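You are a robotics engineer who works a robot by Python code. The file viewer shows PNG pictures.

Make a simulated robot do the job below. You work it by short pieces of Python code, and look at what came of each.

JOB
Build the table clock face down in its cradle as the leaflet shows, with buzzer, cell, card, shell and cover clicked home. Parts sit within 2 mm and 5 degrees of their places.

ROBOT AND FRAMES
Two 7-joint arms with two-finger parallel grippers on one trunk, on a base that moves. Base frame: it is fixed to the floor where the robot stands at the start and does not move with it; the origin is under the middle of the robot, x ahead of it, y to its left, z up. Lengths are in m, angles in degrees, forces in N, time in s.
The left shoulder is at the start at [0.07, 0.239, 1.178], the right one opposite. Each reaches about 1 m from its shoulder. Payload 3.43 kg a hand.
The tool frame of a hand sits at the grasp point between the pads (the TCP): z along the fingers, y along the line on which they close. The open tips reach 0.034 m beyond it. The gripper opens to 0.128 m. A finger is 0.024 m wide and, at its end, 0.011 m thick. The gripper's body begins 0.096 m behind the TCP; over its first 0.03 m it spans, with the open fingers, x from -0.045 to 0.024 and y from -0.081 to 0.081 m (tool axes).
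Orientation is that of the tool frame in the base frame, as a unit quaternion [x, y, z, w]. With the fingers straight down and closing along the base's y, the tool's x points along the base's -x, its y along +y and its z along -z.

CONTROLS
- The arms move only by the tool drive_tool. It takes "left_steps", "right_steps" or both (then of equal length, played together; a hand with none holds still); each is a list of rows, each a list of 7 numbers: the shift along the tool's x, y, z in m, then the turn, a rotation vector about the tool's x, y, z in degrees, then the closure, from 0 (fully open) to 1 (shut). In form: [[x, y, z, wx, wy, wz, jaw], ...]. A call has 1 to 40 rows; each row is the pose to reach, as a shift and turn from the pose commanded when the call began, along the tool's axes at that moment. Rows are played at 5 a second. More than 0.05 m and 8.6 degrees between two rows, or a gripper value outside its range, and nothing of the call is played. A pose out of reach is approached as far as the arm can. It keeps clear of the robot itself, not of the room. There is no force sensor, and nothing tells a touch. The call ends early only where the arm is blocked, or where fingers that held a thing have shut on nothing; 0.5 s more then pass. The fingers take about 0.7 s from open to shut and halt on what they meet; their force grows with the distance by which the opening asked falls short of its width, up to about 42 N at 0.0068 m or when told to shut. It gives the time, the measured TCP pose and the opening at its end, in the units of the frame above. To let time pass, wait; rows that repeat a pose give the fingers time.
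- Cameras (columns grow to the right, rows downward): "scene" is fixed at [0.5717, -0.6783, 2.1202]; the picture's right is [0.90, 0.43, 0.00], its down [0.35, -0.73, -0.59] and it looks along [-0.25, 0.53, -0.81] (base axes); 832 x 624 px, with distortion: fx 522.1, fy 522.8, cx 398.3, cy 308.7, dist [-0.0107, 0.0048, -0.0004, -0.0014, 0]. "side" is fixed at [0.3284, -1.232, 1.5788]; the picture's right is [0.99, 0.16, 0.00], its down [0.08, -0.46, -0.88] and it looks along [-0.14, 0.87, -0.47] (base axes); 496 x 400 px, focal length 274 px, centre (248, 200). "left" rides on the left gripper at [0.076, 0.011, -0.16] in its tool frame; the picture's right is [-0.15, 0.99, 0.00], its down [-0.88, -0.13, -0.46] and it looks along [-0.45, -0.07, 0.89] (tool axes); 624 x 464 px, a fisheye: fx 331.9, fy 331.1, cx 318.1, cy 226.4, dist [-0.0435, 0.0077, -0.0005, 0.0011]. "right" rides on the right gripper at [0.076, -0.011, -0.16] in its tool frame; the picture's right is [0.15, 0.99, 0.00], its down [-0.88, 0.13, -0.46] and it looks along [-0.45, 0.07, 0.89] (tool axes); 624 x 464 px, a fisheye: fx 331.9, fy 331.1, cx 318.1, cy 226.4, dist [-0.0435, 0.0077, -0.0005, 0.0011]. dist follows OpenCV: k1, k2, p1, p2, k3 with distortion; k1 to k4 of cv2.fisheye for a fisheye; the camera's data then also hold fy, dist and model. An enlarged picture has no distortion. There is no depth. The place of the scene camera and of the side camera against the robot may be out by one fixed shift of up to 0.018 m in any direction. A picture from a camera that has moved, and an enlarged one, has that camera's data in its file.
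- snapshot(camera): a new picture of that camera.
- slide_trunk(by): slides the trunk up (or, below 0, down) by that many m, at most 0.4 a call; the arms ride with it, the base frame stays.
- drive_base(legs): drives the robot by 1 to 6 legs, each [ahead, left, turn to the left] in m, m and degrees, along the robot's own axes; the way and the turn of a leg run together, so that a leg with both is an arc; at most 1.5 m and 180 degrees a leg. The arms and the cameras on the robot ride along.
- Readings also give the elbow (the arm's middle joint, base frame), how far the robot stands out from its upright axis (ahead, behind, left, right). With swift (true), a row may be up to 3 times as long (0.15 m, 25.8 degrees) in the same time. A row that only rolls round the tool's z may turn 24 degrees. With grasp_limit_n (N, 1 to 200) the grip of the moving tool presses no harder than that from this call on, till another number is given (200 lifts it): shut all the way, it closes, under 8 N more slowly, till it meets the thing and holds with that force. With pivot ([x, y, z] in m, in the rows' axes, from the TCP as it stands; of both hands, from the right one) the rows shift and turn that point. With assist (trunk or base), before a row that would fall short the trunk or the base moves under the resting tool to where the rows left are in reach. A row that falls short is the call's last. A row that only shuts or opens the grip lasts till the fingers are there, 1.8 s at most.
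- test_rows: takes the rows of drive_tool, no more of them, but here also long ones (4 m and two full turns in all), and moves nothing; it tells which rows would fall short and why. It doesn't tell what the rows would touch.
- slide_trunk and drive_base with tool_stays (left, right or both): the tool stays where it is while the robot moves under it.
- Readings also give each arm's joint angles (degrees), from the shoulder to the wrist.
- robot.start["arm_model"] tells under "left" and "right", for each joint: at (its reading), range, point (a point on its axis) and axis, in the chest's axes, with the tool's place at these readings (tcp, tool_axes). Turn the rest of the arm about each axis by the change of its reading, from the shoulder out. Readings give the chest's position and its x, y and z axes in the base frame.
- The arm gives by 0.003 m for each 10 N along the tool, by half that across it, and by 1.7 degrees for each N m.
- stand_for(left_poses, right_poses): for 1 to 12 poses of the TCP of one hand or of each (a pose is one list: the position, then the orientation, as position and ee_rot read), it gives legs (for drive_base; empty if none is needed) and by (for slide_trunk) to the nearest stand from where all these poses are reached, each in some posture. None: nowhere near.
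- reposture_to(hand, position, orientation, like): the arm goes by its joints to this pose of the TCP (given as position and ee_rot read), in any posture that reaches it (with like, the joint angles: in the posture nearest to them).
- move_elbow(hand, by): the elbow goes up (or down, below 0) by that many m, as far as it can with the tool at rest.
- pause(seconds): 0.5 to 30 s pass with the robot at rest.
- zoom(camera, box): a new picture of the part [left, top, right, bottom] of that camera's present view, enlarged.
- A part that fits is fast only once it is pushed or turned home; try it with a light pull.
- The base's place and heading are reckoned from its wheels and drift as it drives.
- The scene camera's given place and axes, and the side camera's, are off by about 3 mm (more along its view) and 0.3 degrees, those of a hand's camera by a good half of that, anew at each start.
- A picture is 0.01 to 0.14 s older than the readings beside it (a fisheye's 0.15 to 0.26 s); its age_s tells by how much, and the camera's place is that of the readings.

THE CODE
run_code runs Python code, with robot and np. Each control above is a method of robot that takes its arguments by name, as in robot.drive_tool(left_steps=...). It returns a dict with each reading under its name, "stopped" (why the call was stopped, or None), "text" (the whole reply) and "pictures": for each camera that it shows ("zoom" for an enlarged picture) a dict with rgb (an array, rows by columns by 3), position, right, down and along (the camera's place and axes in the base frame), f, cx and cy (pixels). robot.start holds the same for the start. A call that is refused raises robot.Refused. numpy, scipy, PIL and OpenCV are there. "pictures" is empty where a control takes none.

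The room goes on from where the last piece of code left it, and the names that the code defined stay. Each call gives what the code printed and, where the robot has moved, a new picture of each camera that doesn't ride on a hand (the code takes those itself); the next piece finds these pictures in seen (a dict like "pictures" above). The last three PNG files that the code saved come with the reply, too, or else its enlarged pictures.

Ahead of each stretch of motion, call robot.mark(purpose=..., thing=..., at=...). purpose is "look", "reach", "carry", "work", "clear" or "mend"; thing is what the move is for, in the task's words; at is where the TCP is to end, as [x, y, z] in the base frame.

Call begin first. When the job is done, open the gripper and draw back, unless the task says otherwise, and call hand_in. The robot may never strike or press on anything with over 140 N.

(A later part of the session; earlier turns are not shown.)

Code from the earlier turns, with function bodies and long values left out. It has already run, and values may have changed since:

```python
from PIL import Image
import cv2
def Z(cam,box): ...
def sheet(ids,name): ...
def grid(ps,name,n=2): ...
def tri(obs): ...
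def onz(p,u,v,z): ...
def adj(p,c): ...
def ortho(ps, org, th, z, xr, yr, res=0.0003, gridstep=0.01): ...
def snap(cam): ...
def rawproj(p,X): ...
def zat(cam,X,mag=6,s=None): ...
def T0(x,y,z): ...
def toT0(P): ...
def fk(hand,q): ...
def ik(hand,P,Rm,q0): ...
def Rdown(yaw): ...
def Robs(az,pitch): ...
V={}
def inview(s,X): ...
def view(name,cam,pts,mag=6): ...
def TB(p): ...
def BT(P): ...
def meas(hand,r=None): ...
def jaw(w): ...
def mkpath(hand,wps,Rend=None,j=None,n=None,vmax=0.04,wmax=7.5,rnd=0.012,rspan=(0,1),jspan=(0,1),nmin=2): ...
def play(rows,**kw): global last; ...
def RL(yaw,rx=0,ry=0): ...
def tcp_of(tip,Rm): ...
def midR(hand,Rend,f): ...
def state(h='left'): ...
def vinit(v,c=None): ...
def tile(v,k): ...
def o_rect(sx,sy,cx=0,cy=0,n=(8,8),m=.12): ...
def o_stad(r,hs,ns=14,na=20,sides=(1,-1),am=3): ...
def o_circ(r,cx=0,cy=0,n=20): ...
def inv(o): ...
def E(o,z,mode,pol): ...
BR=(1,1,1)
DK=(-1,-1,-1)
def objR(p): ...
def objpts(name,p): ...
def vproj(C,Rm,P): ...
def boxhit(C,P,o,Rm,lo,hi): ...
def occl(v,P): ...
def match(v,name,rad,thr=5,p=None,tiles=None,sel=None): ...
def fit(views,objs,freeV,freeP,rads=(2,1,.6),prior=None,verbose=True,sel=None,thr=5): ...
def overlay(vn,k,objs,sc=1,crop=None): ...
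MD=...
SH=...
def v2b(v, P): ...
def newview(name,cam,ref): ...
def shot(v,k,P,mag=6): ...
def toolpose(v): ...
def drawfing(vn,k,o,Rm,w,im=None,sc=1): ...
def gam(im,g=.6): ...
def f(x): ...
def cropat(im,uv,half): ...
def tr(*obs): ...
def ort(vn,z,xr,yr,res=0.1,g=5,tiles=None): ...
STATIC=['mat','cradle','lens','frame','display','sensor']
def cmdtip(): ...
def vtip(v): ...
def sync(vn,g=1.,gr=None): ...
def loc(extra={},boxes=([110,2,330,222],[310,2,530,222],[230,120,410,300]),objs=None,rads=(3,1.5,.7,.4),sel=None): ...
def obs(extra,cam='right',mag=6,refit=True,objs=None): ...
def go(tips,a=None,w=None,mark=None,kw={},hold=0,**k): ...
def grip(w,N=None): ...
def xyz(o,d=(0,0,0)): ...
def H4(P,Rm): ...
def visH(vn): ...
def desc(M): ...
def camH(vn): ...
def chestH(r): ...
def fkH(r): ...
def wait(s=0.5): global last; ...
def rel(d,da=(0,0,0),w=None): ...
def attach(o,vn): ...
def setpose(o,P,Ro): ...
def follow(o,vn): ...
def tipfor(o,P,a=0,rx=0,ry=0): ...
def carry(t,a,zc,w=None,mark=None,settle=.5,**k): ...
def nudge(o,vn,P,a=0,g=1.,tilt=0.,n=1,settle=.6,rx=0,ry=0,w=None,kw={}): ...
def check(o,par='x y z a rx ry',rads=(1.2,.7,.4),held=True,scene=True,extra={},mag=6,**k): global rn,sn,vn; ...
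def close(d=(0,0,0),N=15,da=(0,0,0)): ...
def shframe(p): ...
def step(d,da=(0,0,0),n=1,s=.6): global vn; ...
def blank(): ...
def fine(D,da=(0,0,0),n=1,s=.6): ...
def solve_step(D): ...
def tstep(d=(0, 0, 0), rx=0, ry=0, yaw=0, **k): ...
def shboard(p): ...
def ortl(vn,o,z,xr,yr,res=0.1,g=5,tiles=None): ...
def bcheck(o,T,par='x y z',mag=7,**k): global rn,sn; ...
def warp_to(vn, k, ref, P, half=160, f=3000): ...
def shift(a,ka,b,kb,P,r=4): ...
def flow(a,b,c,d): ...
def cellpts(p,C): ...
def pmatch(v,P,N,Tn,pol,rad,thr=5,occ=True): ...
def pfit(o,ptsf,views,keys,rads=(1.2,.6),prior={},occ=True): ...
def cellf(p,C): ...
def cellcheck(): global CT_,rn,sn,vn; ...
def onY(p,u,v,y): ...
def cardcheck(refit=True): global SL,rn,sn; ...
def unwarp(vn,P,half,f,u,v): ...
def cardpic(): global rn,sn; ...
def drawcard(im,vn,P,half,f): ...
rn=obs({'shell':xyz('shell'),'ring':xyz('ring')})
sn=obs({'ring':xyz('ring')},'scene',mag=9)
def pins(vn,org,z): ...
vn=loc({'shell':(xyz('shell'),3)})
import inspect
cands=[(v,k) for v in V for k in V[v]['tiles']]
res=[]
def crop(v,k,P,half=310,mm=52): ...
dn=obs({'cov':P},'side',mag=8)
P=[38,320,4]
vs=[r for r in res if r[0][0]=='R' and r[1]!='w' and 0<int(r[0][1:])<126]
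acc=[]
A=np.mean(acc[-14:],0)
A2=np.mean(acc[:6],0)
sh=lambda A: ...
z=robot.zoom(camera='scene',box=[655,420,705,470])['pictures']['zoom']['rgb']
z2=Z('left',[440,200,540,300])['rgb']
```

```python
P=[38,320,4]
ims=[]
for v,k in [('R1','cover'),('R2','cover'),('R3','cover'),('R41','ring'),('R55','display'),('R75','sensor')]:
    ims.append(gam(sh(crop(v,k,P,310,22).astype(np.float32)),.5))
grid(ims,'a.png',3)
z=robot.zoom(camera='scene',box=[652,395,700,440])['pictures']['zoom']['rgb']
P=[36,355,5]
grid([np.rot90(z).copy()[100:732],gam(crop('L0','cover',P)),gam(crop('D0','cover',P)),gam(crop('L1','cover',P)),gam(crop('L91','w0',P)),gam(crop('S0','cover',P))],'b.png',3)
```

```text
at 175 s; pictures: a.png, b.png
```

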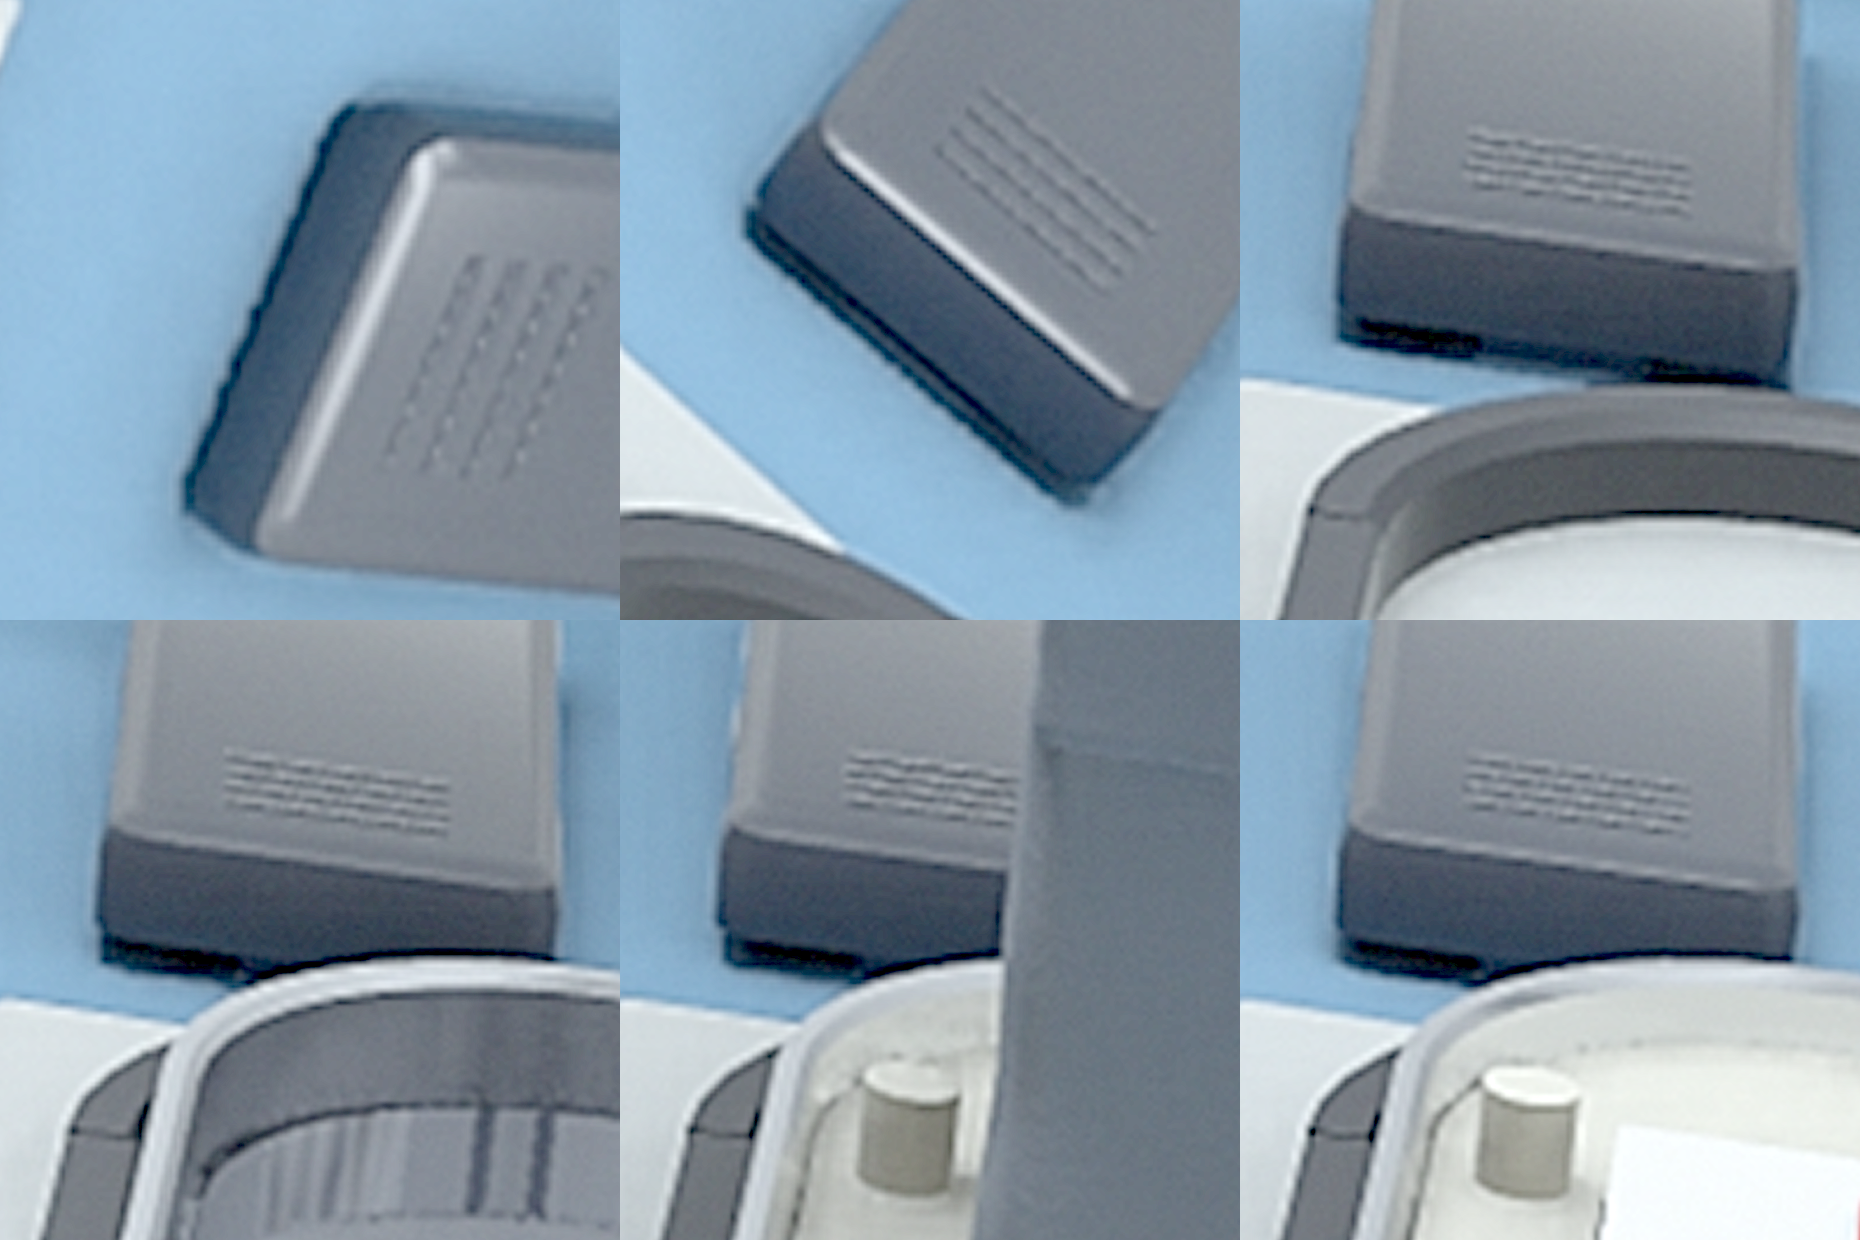

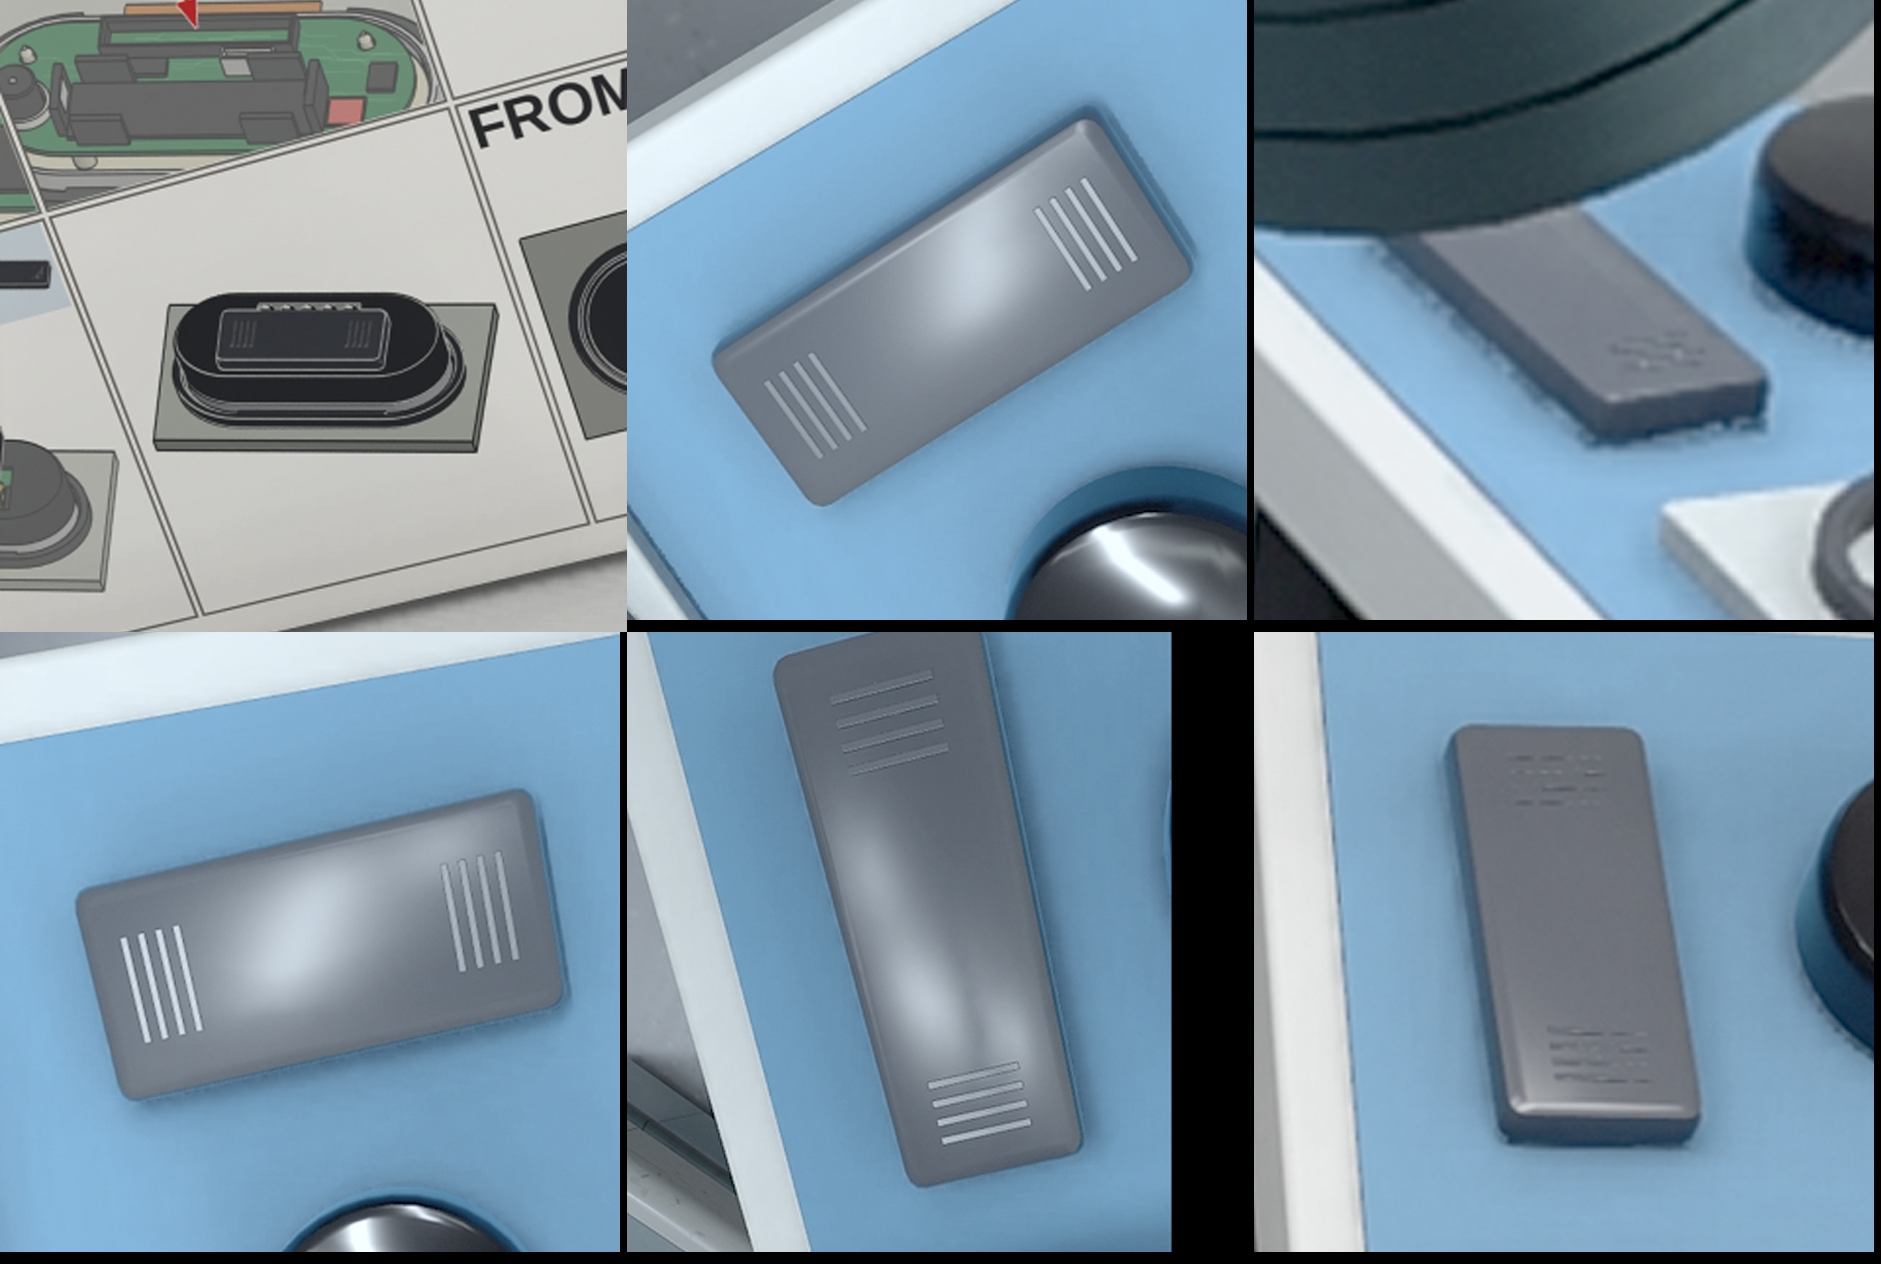

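```python
import dis
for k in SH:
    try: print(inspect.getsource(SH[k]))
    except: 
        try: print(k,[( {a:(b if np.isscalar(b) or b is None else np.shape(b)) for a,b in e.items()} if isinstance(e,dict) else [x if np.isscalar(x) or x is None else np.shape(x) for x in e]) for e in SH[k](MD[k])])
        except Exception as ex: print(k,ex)
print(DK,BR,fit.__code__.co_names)
ims=[]
for v,t in [('L1',['cover']),('L91',['w0']),('L61',['w4']),('L134',['w1']),('R3',['cover'])]:
    ims.append(gam(np.asarray(ort(v,10.5,(14,58),(310,402),.1,5,t))))
print(ims[0].shape)
grid(ims,'a.png',2)
```

```text
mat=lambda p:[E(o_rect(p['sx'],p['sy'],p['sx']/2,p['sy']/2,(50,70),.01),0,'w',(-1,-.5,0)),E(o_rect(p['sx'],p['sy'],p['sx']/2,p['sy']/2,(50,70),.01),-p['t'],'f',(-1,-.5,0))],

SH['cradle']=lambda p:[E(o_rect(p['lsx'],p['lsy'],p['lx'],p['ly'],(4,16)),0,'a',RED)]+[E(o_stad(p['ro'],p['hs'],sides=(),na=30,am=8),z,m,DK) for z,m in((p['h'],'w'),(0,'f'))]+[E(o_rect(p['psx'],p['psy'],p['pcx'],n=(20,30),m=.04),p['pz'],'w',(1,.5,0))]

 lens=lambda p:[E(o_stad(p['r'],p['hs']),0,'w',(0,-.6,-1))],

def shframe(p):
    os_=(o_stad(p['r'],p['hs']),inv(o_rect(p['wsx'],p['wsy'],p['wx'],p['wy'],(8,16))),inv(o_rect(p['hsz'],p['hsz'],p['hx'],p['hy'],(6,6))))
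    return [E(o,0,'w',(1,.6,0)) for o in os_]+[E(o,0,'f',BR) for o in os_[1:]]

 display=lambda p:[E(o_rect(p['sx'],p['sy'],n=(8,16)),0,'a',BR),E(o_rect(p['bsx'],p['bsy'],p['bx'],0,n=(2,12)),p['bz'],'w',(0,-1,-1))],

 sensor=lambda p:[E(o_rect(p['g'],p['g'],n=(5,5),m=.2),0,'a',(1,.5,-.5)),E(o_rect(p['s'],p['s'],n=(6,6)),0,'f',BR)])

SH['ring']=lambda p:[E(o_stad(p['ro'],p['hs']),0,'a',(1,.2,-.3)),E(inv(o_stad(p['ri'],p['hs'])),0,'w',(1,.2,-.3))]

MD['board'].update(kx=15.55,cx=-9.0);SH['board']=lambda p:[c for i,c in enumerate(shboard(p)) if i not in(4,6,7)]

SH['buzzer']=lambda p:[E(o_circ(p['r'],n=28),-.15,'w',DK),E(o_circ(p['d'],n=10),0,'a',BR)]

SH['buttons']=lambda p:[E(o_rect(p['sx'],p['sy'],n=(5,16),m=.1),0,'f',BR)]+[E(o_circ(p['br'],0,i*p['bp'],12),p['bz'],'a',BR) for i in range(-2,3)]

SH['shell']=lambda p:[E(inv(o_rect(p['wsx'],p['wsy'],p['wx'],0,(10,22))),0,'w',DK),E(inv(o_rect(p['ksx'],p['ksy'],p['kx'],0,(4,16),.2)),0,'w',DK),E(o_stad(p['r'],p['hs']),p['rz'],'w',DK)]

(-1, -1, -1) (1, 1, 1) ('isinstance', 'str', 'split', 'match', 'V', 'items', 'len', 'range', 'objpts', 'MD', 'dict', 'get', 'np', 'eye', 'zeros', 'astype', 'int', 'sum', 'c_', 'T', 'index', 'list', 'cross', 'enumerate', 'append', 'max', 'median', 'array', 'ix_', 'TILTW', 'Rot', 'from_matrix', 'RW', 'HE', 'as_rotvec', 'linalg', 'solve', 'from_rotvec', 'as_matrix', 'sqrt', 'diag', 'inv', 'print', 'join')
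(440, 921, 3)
at 175 s; pictures: a.png
```

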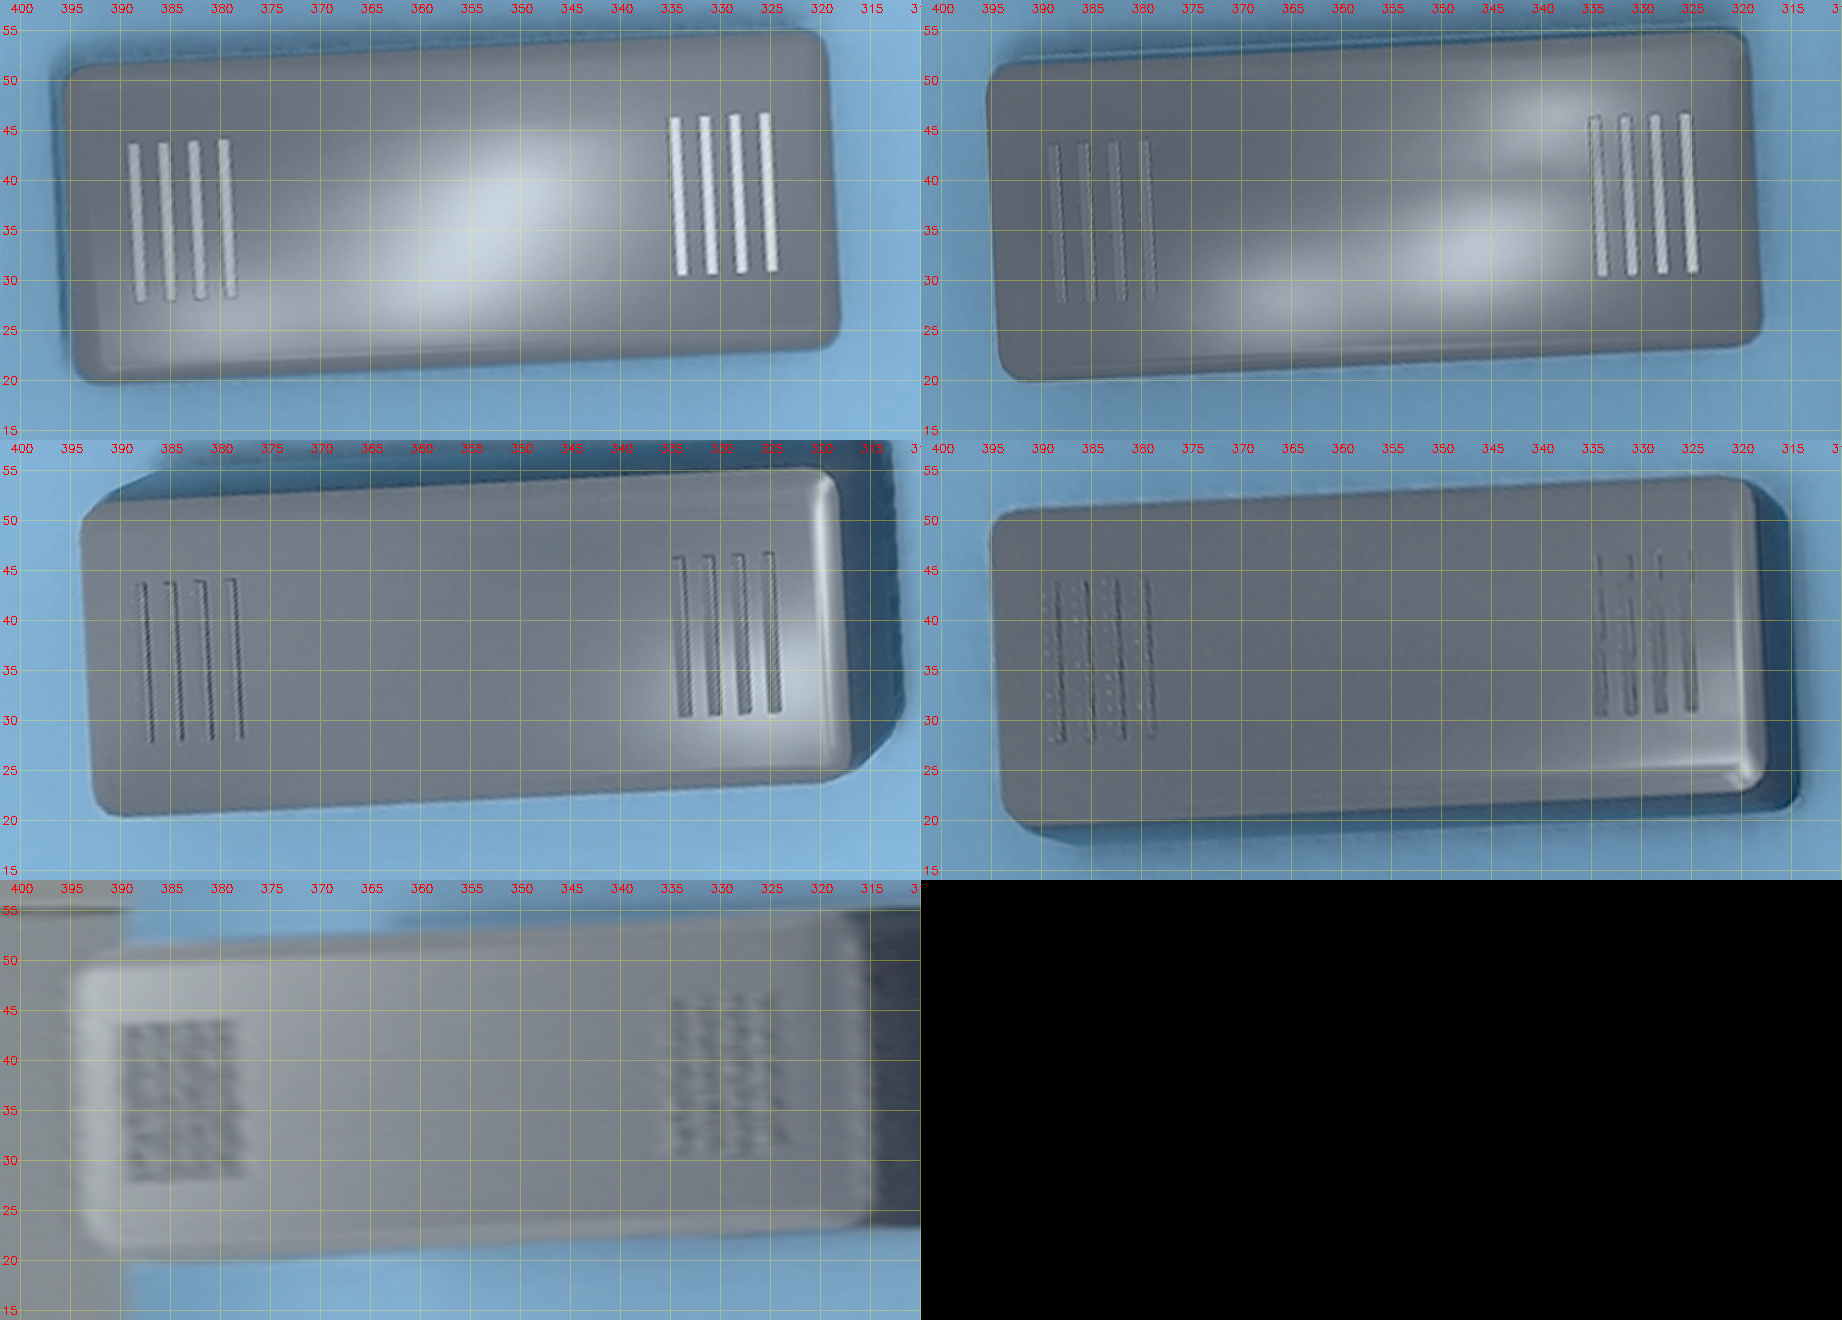

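```python
NB=(.5,-.3,-1)
MD['cover']=dict(x=37.25,y=356.8,z=10.5,a=2.8,sx=31.8,sy=77.2,zt=-1.3,zb=-8,bx=32,by=77.2,rx=0,ry=0)
SH['cover']=lambda p:[E(o_rect(p['sx'],p['sy'],n=(10,22),m=.14),p['zt'],'w',NB),E(o_rect(p['bx'],p['by'],n=(10,22),m=.14),p['zb'],'f',DK)]
fit(['L0','L1','L91','L61','L134','S0','R1','R2',vn],['cover'],[],{'cover':'x y a sx sy zt zb'},rads=(1.2,.7,.5))
ims=[overlay(v,k,['cover']) for v,k in [('L91','w0'),('L61','w4'),('R3','cover'),('L0','cover')]]
grid([gam(np.asarray(i)) for i in ims],'a.png',2)
# front elevation of the right end from R3
def elev(v,k,o,dy,xr=(-20,20),zr=(-14,4),res=.05):
    T=V[v]['tiles'][k];gx,gz=np.meshgrid(np.arange(*xr,res),np.arange(zr[1],zr[0],-res))
    Pp=xyz(o)+np.c_[gx.ravel(),np.full(gx.size,dy),gz.ravel()]@objR(MD[o]).T
    x,_=vproj(V[v]['C'],V[v]['R'],Pp)
    im=cv2.remap(T['rgb'],(x[:,0]*T['f']+T['cx']-.5).reshape(gx.shape).astype(np.float32),(x[:,1]*T['f']+T['cy']-.5).reshape(gx.shape).astype(np.float32),cv2.INTER_CUBIC)
    im=gam(im,.5).copy()
    for zz in range(int(np.ceil(zr[0])),int(zr[1])+1,1):
        r=int((zr[1]-zz)/res);cv2.line(im,(0,r),(20 if zz%2 else 35,r),(255,0,0),1);cv2.line(im,(im.shape[1]//2-4,r),(im.shape[1]//2+4,r),(255,255,0),1)
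        if zz%2==0: cv2.putText(im,str(zz),(36,r+4),0,.4,(255,0,0))
    for xx in range(int(xr[0]),int(xr[1])+1,2):
        c=int((xx-xr[0])/res);cv2.line(im,(c,0),(c,12),(255,0,0),1);cv2.putText(im,str(xx),(c-8,24),0,.35,(255,0,0))
    return im
grid([elev('R3','cover','cover',-38.5),elev('R2','cover','cover',-38.5),elev('R193','cov','cover',-38.5),elev('R3','cover','cover',-36.8)],'b.png',2)
```

```text
L0 n64 0.23px | L1 n32 0.35px | L91 n42 0.15px | L61 n30 0.27px | L134 n64 0.10px | S0 n64 0.06px | R1 n64 0.20px | R2 n32 0.28px | L219 n40 0.25px
cover x=37.28(0.02) y=356.89(0.04) a=2.87(0.06) sx=31.92(0.07) sy=77.01(0.11) zt=-0.93(0.11) zb=-9.59(0.14)
at 175 s; pictures: a.png, b.png
```

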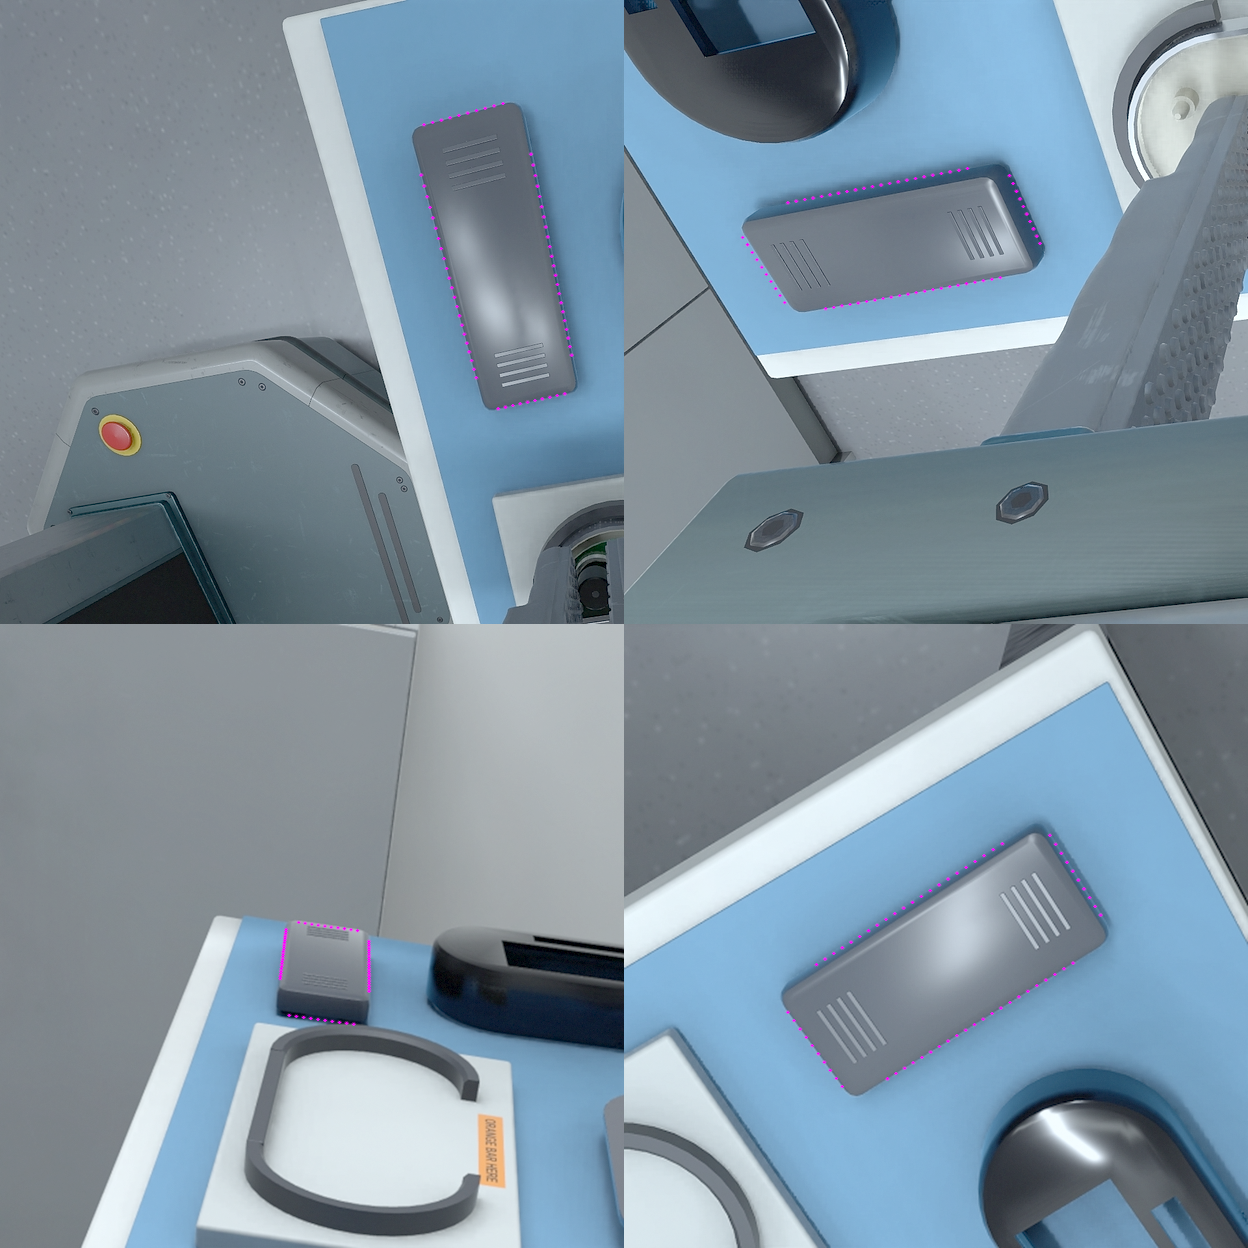

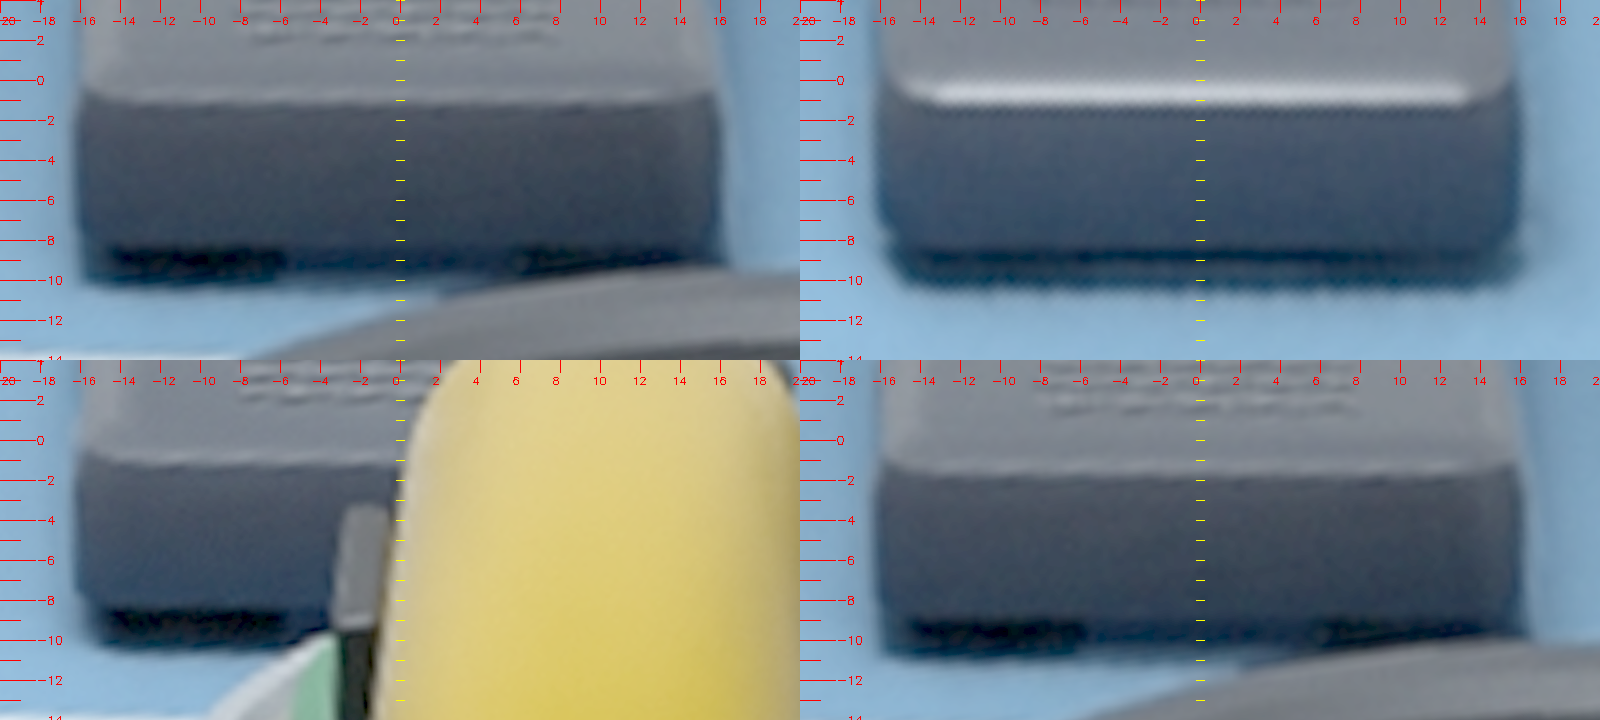

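```python
MD['cover']['zb']=-8.4;COV0=dict(MD['cover']);vnS2,rnS2,snS2=vn,rn,sn
t0,_=cmdtip()
robot.mark(purpose='clear',thing='shell',at=tcp_of(t0,RL(-90)).tolist())
grip(66)
tg=np.array([37.28,356.89,5.0])-np.array([-.4,-1.2,-1.1])
carry(tg,-90+2.87-.28,62,w=46,mark=('reach','cover'),rnd=.012,rspan=(.25,.8),jspan=(.35,.75))
vn=loc({'cover':(xyz('cover'),4)})
fit([vn],['cover'],[],{'cover':'x y a'},rads=(1,.6))
rn=obs({'shell':xyz('shell'),'cover':xyz('cover')});sn=obs({'shell':xyz('shell')},'scene',mag=8)
grid([gam(V[vn]['tiles']['cover']['rgb']),gam(V[rn]['tiles']['cover']['rgb']),gam(V[sn]['tiles']['shell']['rgb'])],'a.png',2)
```

```text
width 0.0656
L223 n88 0.05px
L223 tip [ 38.26 357.52   5.21] ang [-87.36  -0.15  -0.  ] | minus cmd [ 0.58 -0.57 -0.89] [ 0.05 -0.15 -0.  ] sd [0.17 0.07 0.56] read [ 37.5 356.3   5.9] w 0.0456 t 179.0
L223 n42 0.11px
cover x=37.32(0.04) y=356.92(0.05) a=2.82(0.12)
R224 drift at cradle [ 0.02 -0.4   0.09]
at 179 s; pictures: scene, side, a.png
```

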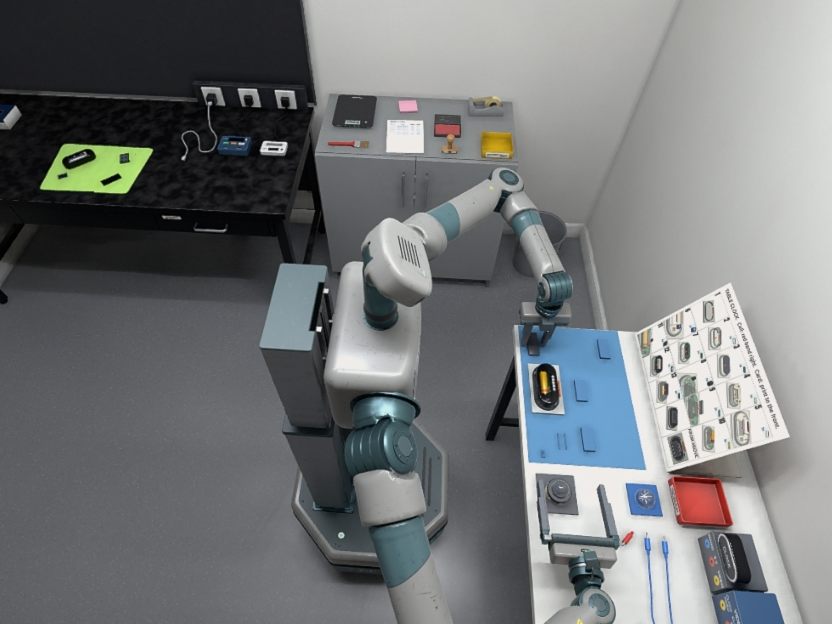

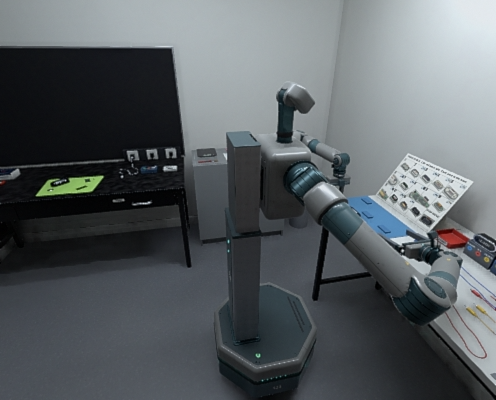

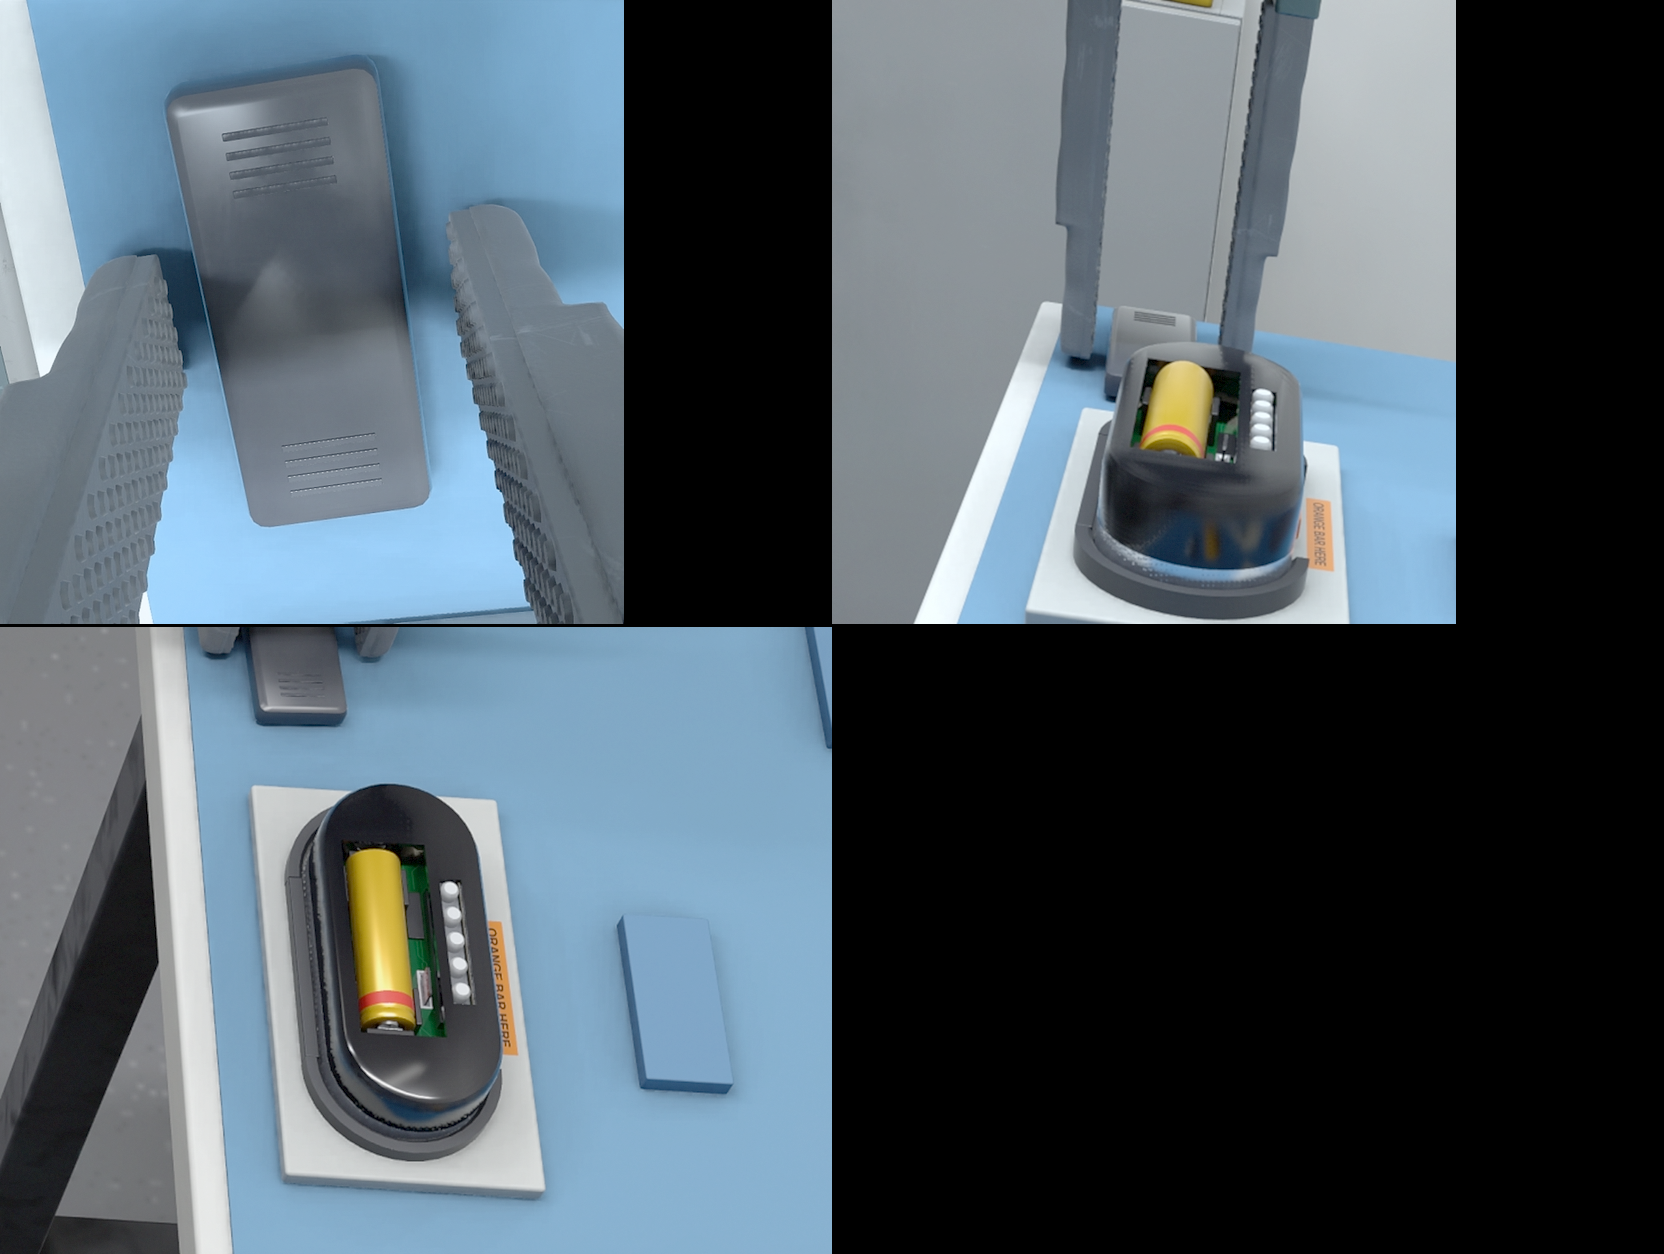

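```python
MD['cover'].update(COV0)
fit([vn],STATIC+['cover'],[vn],{},rads=(1,.5));print(vtip(vn))
SH0=dict(MD['shell'])
fit([rn,sn],['shell'],[],{'shell':'x y a'},rads=(1,.6,.4))
SH1=dict(MD['shell']);MD['shell'].update(SH0)
fit([rnS2,snS2],['shell'],[],{'shell':'x y a'},rads=(1,.6,.4));MD['shell'].update(SH0)
print(MD['buttons'])
SH['btop']=lambda p:[E(o_circ(p['br'],0,i*p['bp'],12),0,'a',BR) for i in range(-2,3)]
MD['btop']=dict(x=75.6,y=212.6,z=41.,a=0,br=MD['buttons']['br'],bp=MD['buttons']['bp'],rx=0,ry=0)
fit([vnS2,rn,sn],['btop'],[],{'btop':'x y z a br'},rads=(1.2,.8,.5,.4))
grid([gam(np.asarray(overlay(v,k,['btop','shell']))) for v,k in [(vnS2,'w2'),(rn,'shell'),(sn,'shell')]],'a.png',2)
```

```text
L223 n130 0.10px
(array([ 38.185 , 357.4527,   4.9835]), array([-87.3374,  -0.1246,  -0.0625]))
R224 n51 0.33px | S225 n70 0.16px
shell x=60.41(0.04) y=211.85(0.08) a=0.24(0.11)
R220 n22 0.24px | S221 n35 0.19px
shell x=60.43(0.09) y=211.91(0.13) a=-0.00(0.21)
{'x': np.float64(74.82685979940344), 'y': np.float64(213.47775533929607), 'z': np.float64(35.494431476472926), 'a': np.float64(-0.1893045076723654), 'sx': np.float64(7.082566587149315), 'sy': np.float64(48.14190039033857), 'bz': np.float64(5.266167254261175), 'br': np.float64(2.253533873024686), 'bp': np.float64(9.70965764562166), 'h': 12.5, 'rx': np.float64(0.0), 'ry': np.float64(0.0)}
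L219 n53 0.27px | R224 n60 0.18px | S225 n60 0.57px
btop x=75.40(0.03) y=212.51(0.04) z=40.93(0.04) a=-0.10(0.14) br=2.25(0.03)
at 179 s; pictures: a.png
```

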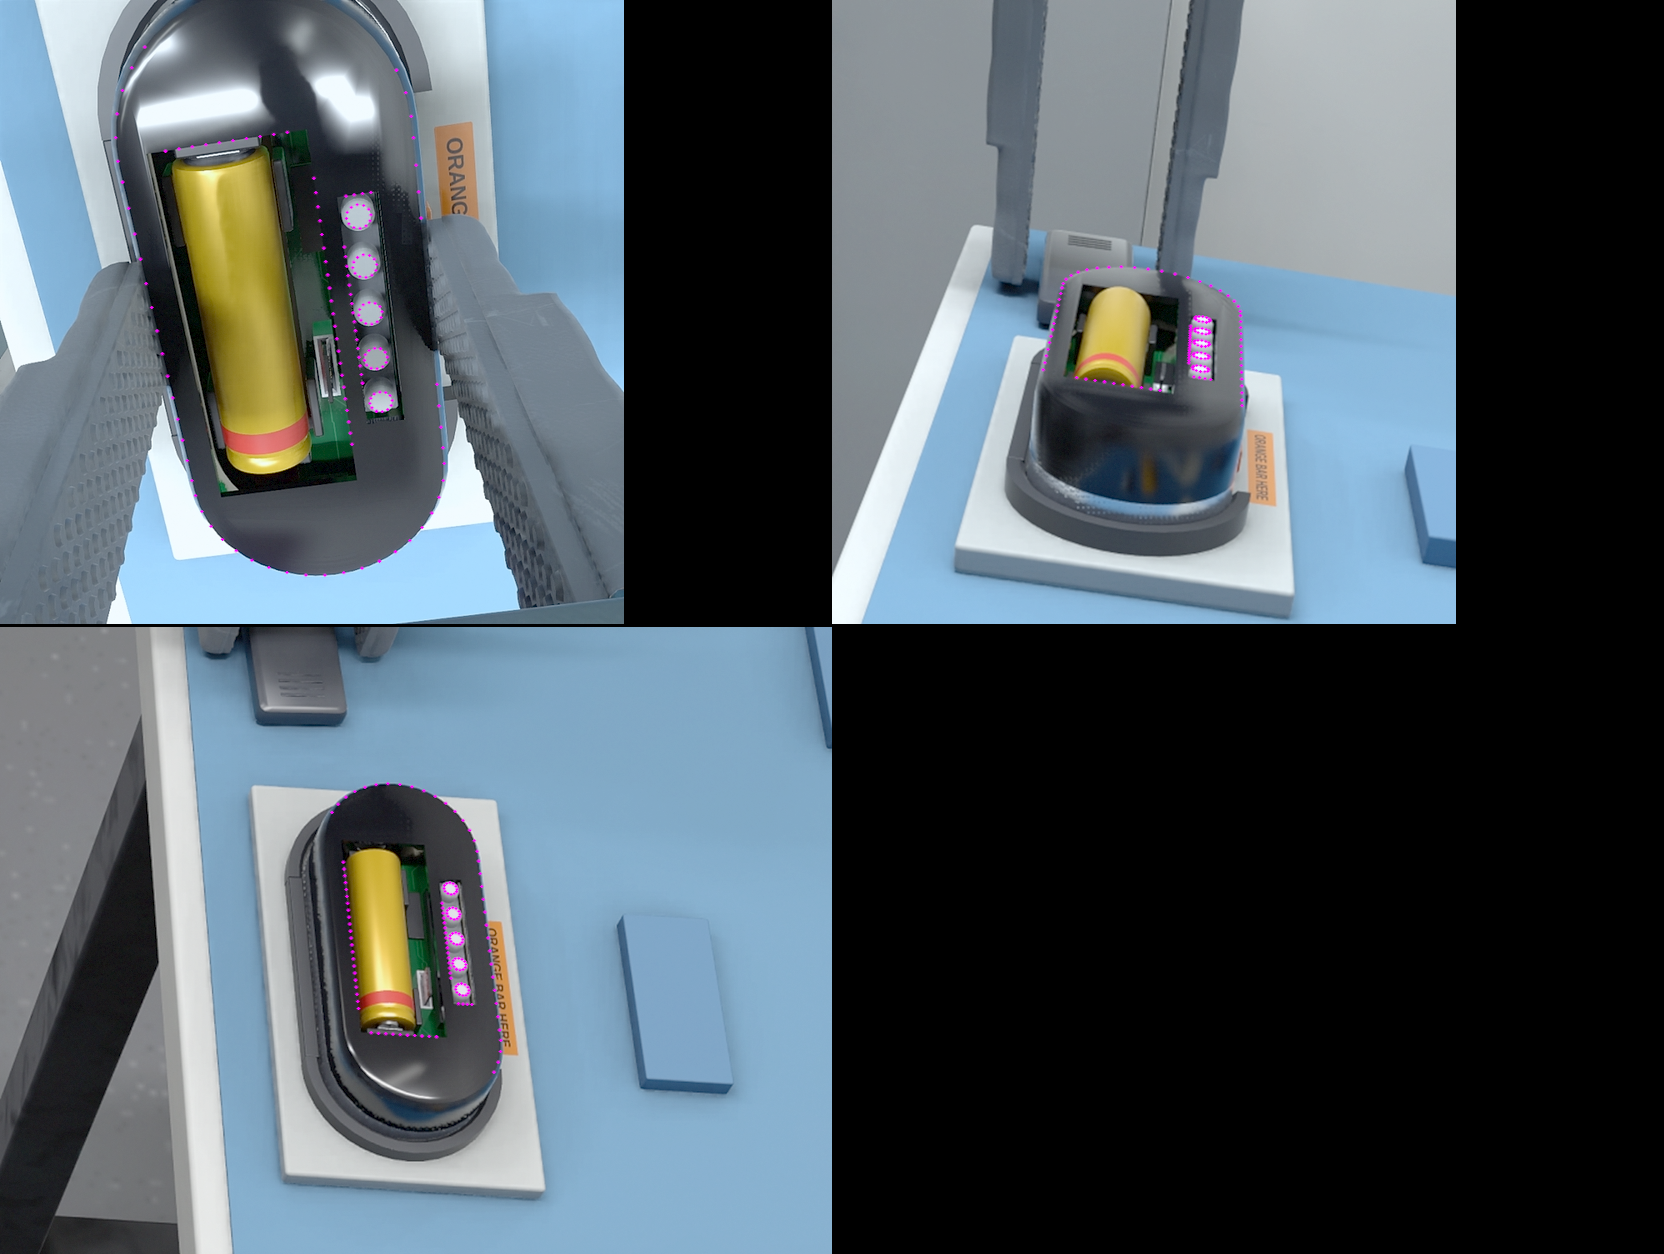

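```python
SHELL=dict(MD['shell']);SHELL['z']=40.33;MD['shell'].update(SHELL);WC=xyz('shell',(-6.49,0,0));print(WC)
close((-.9,-.3,-.7),30);wait(.5)
vn=loc({'cover':(xyz('cover'),4)},boxes=([110,2,330,222],[310,2,530,222],[230,120,410,300],[400,100,620,320]))
sn=obs({'cover':xyz('cover')},'scene',mag=8)
fit([vn,sn],['cover'],[],{'cover':'x y z a rx'},rads=(1.5,1,.6));attach('cover',vn)
grid([gam(np.asarray(overlay(v,k,['cover']))) for v,k in [(vn,'cover'),(sn,'cover')]],'a.png',2)
```

```text
[ 53.8893 211.9131  40.3413]
width 0.0319
L226 n86 0.04px
L226 tip [ 36.66 356.82   4.7 ] ang [-87.34  -0.11  -0.  ] | minus cmd [-0.12 -0.97 -0.7 ] [ 0.07 -0.11 -0.  ] sd [0.17 0.07 0.6 ] read [ 35.3 356.5   6.1] w 0.032 t 180.9
L226 n39 0.16px | S227 n12 0.49px
cover x=36.72(0.05) y=357.03(0.11) z=11.15(0.35) a=2.55(0.12) rx=0.13(0.43)
in hand [0.08 0.2  6.45] [ 0.24 -0.01 -0.11]
at 181 s; pictures: scene, side, a.png
```

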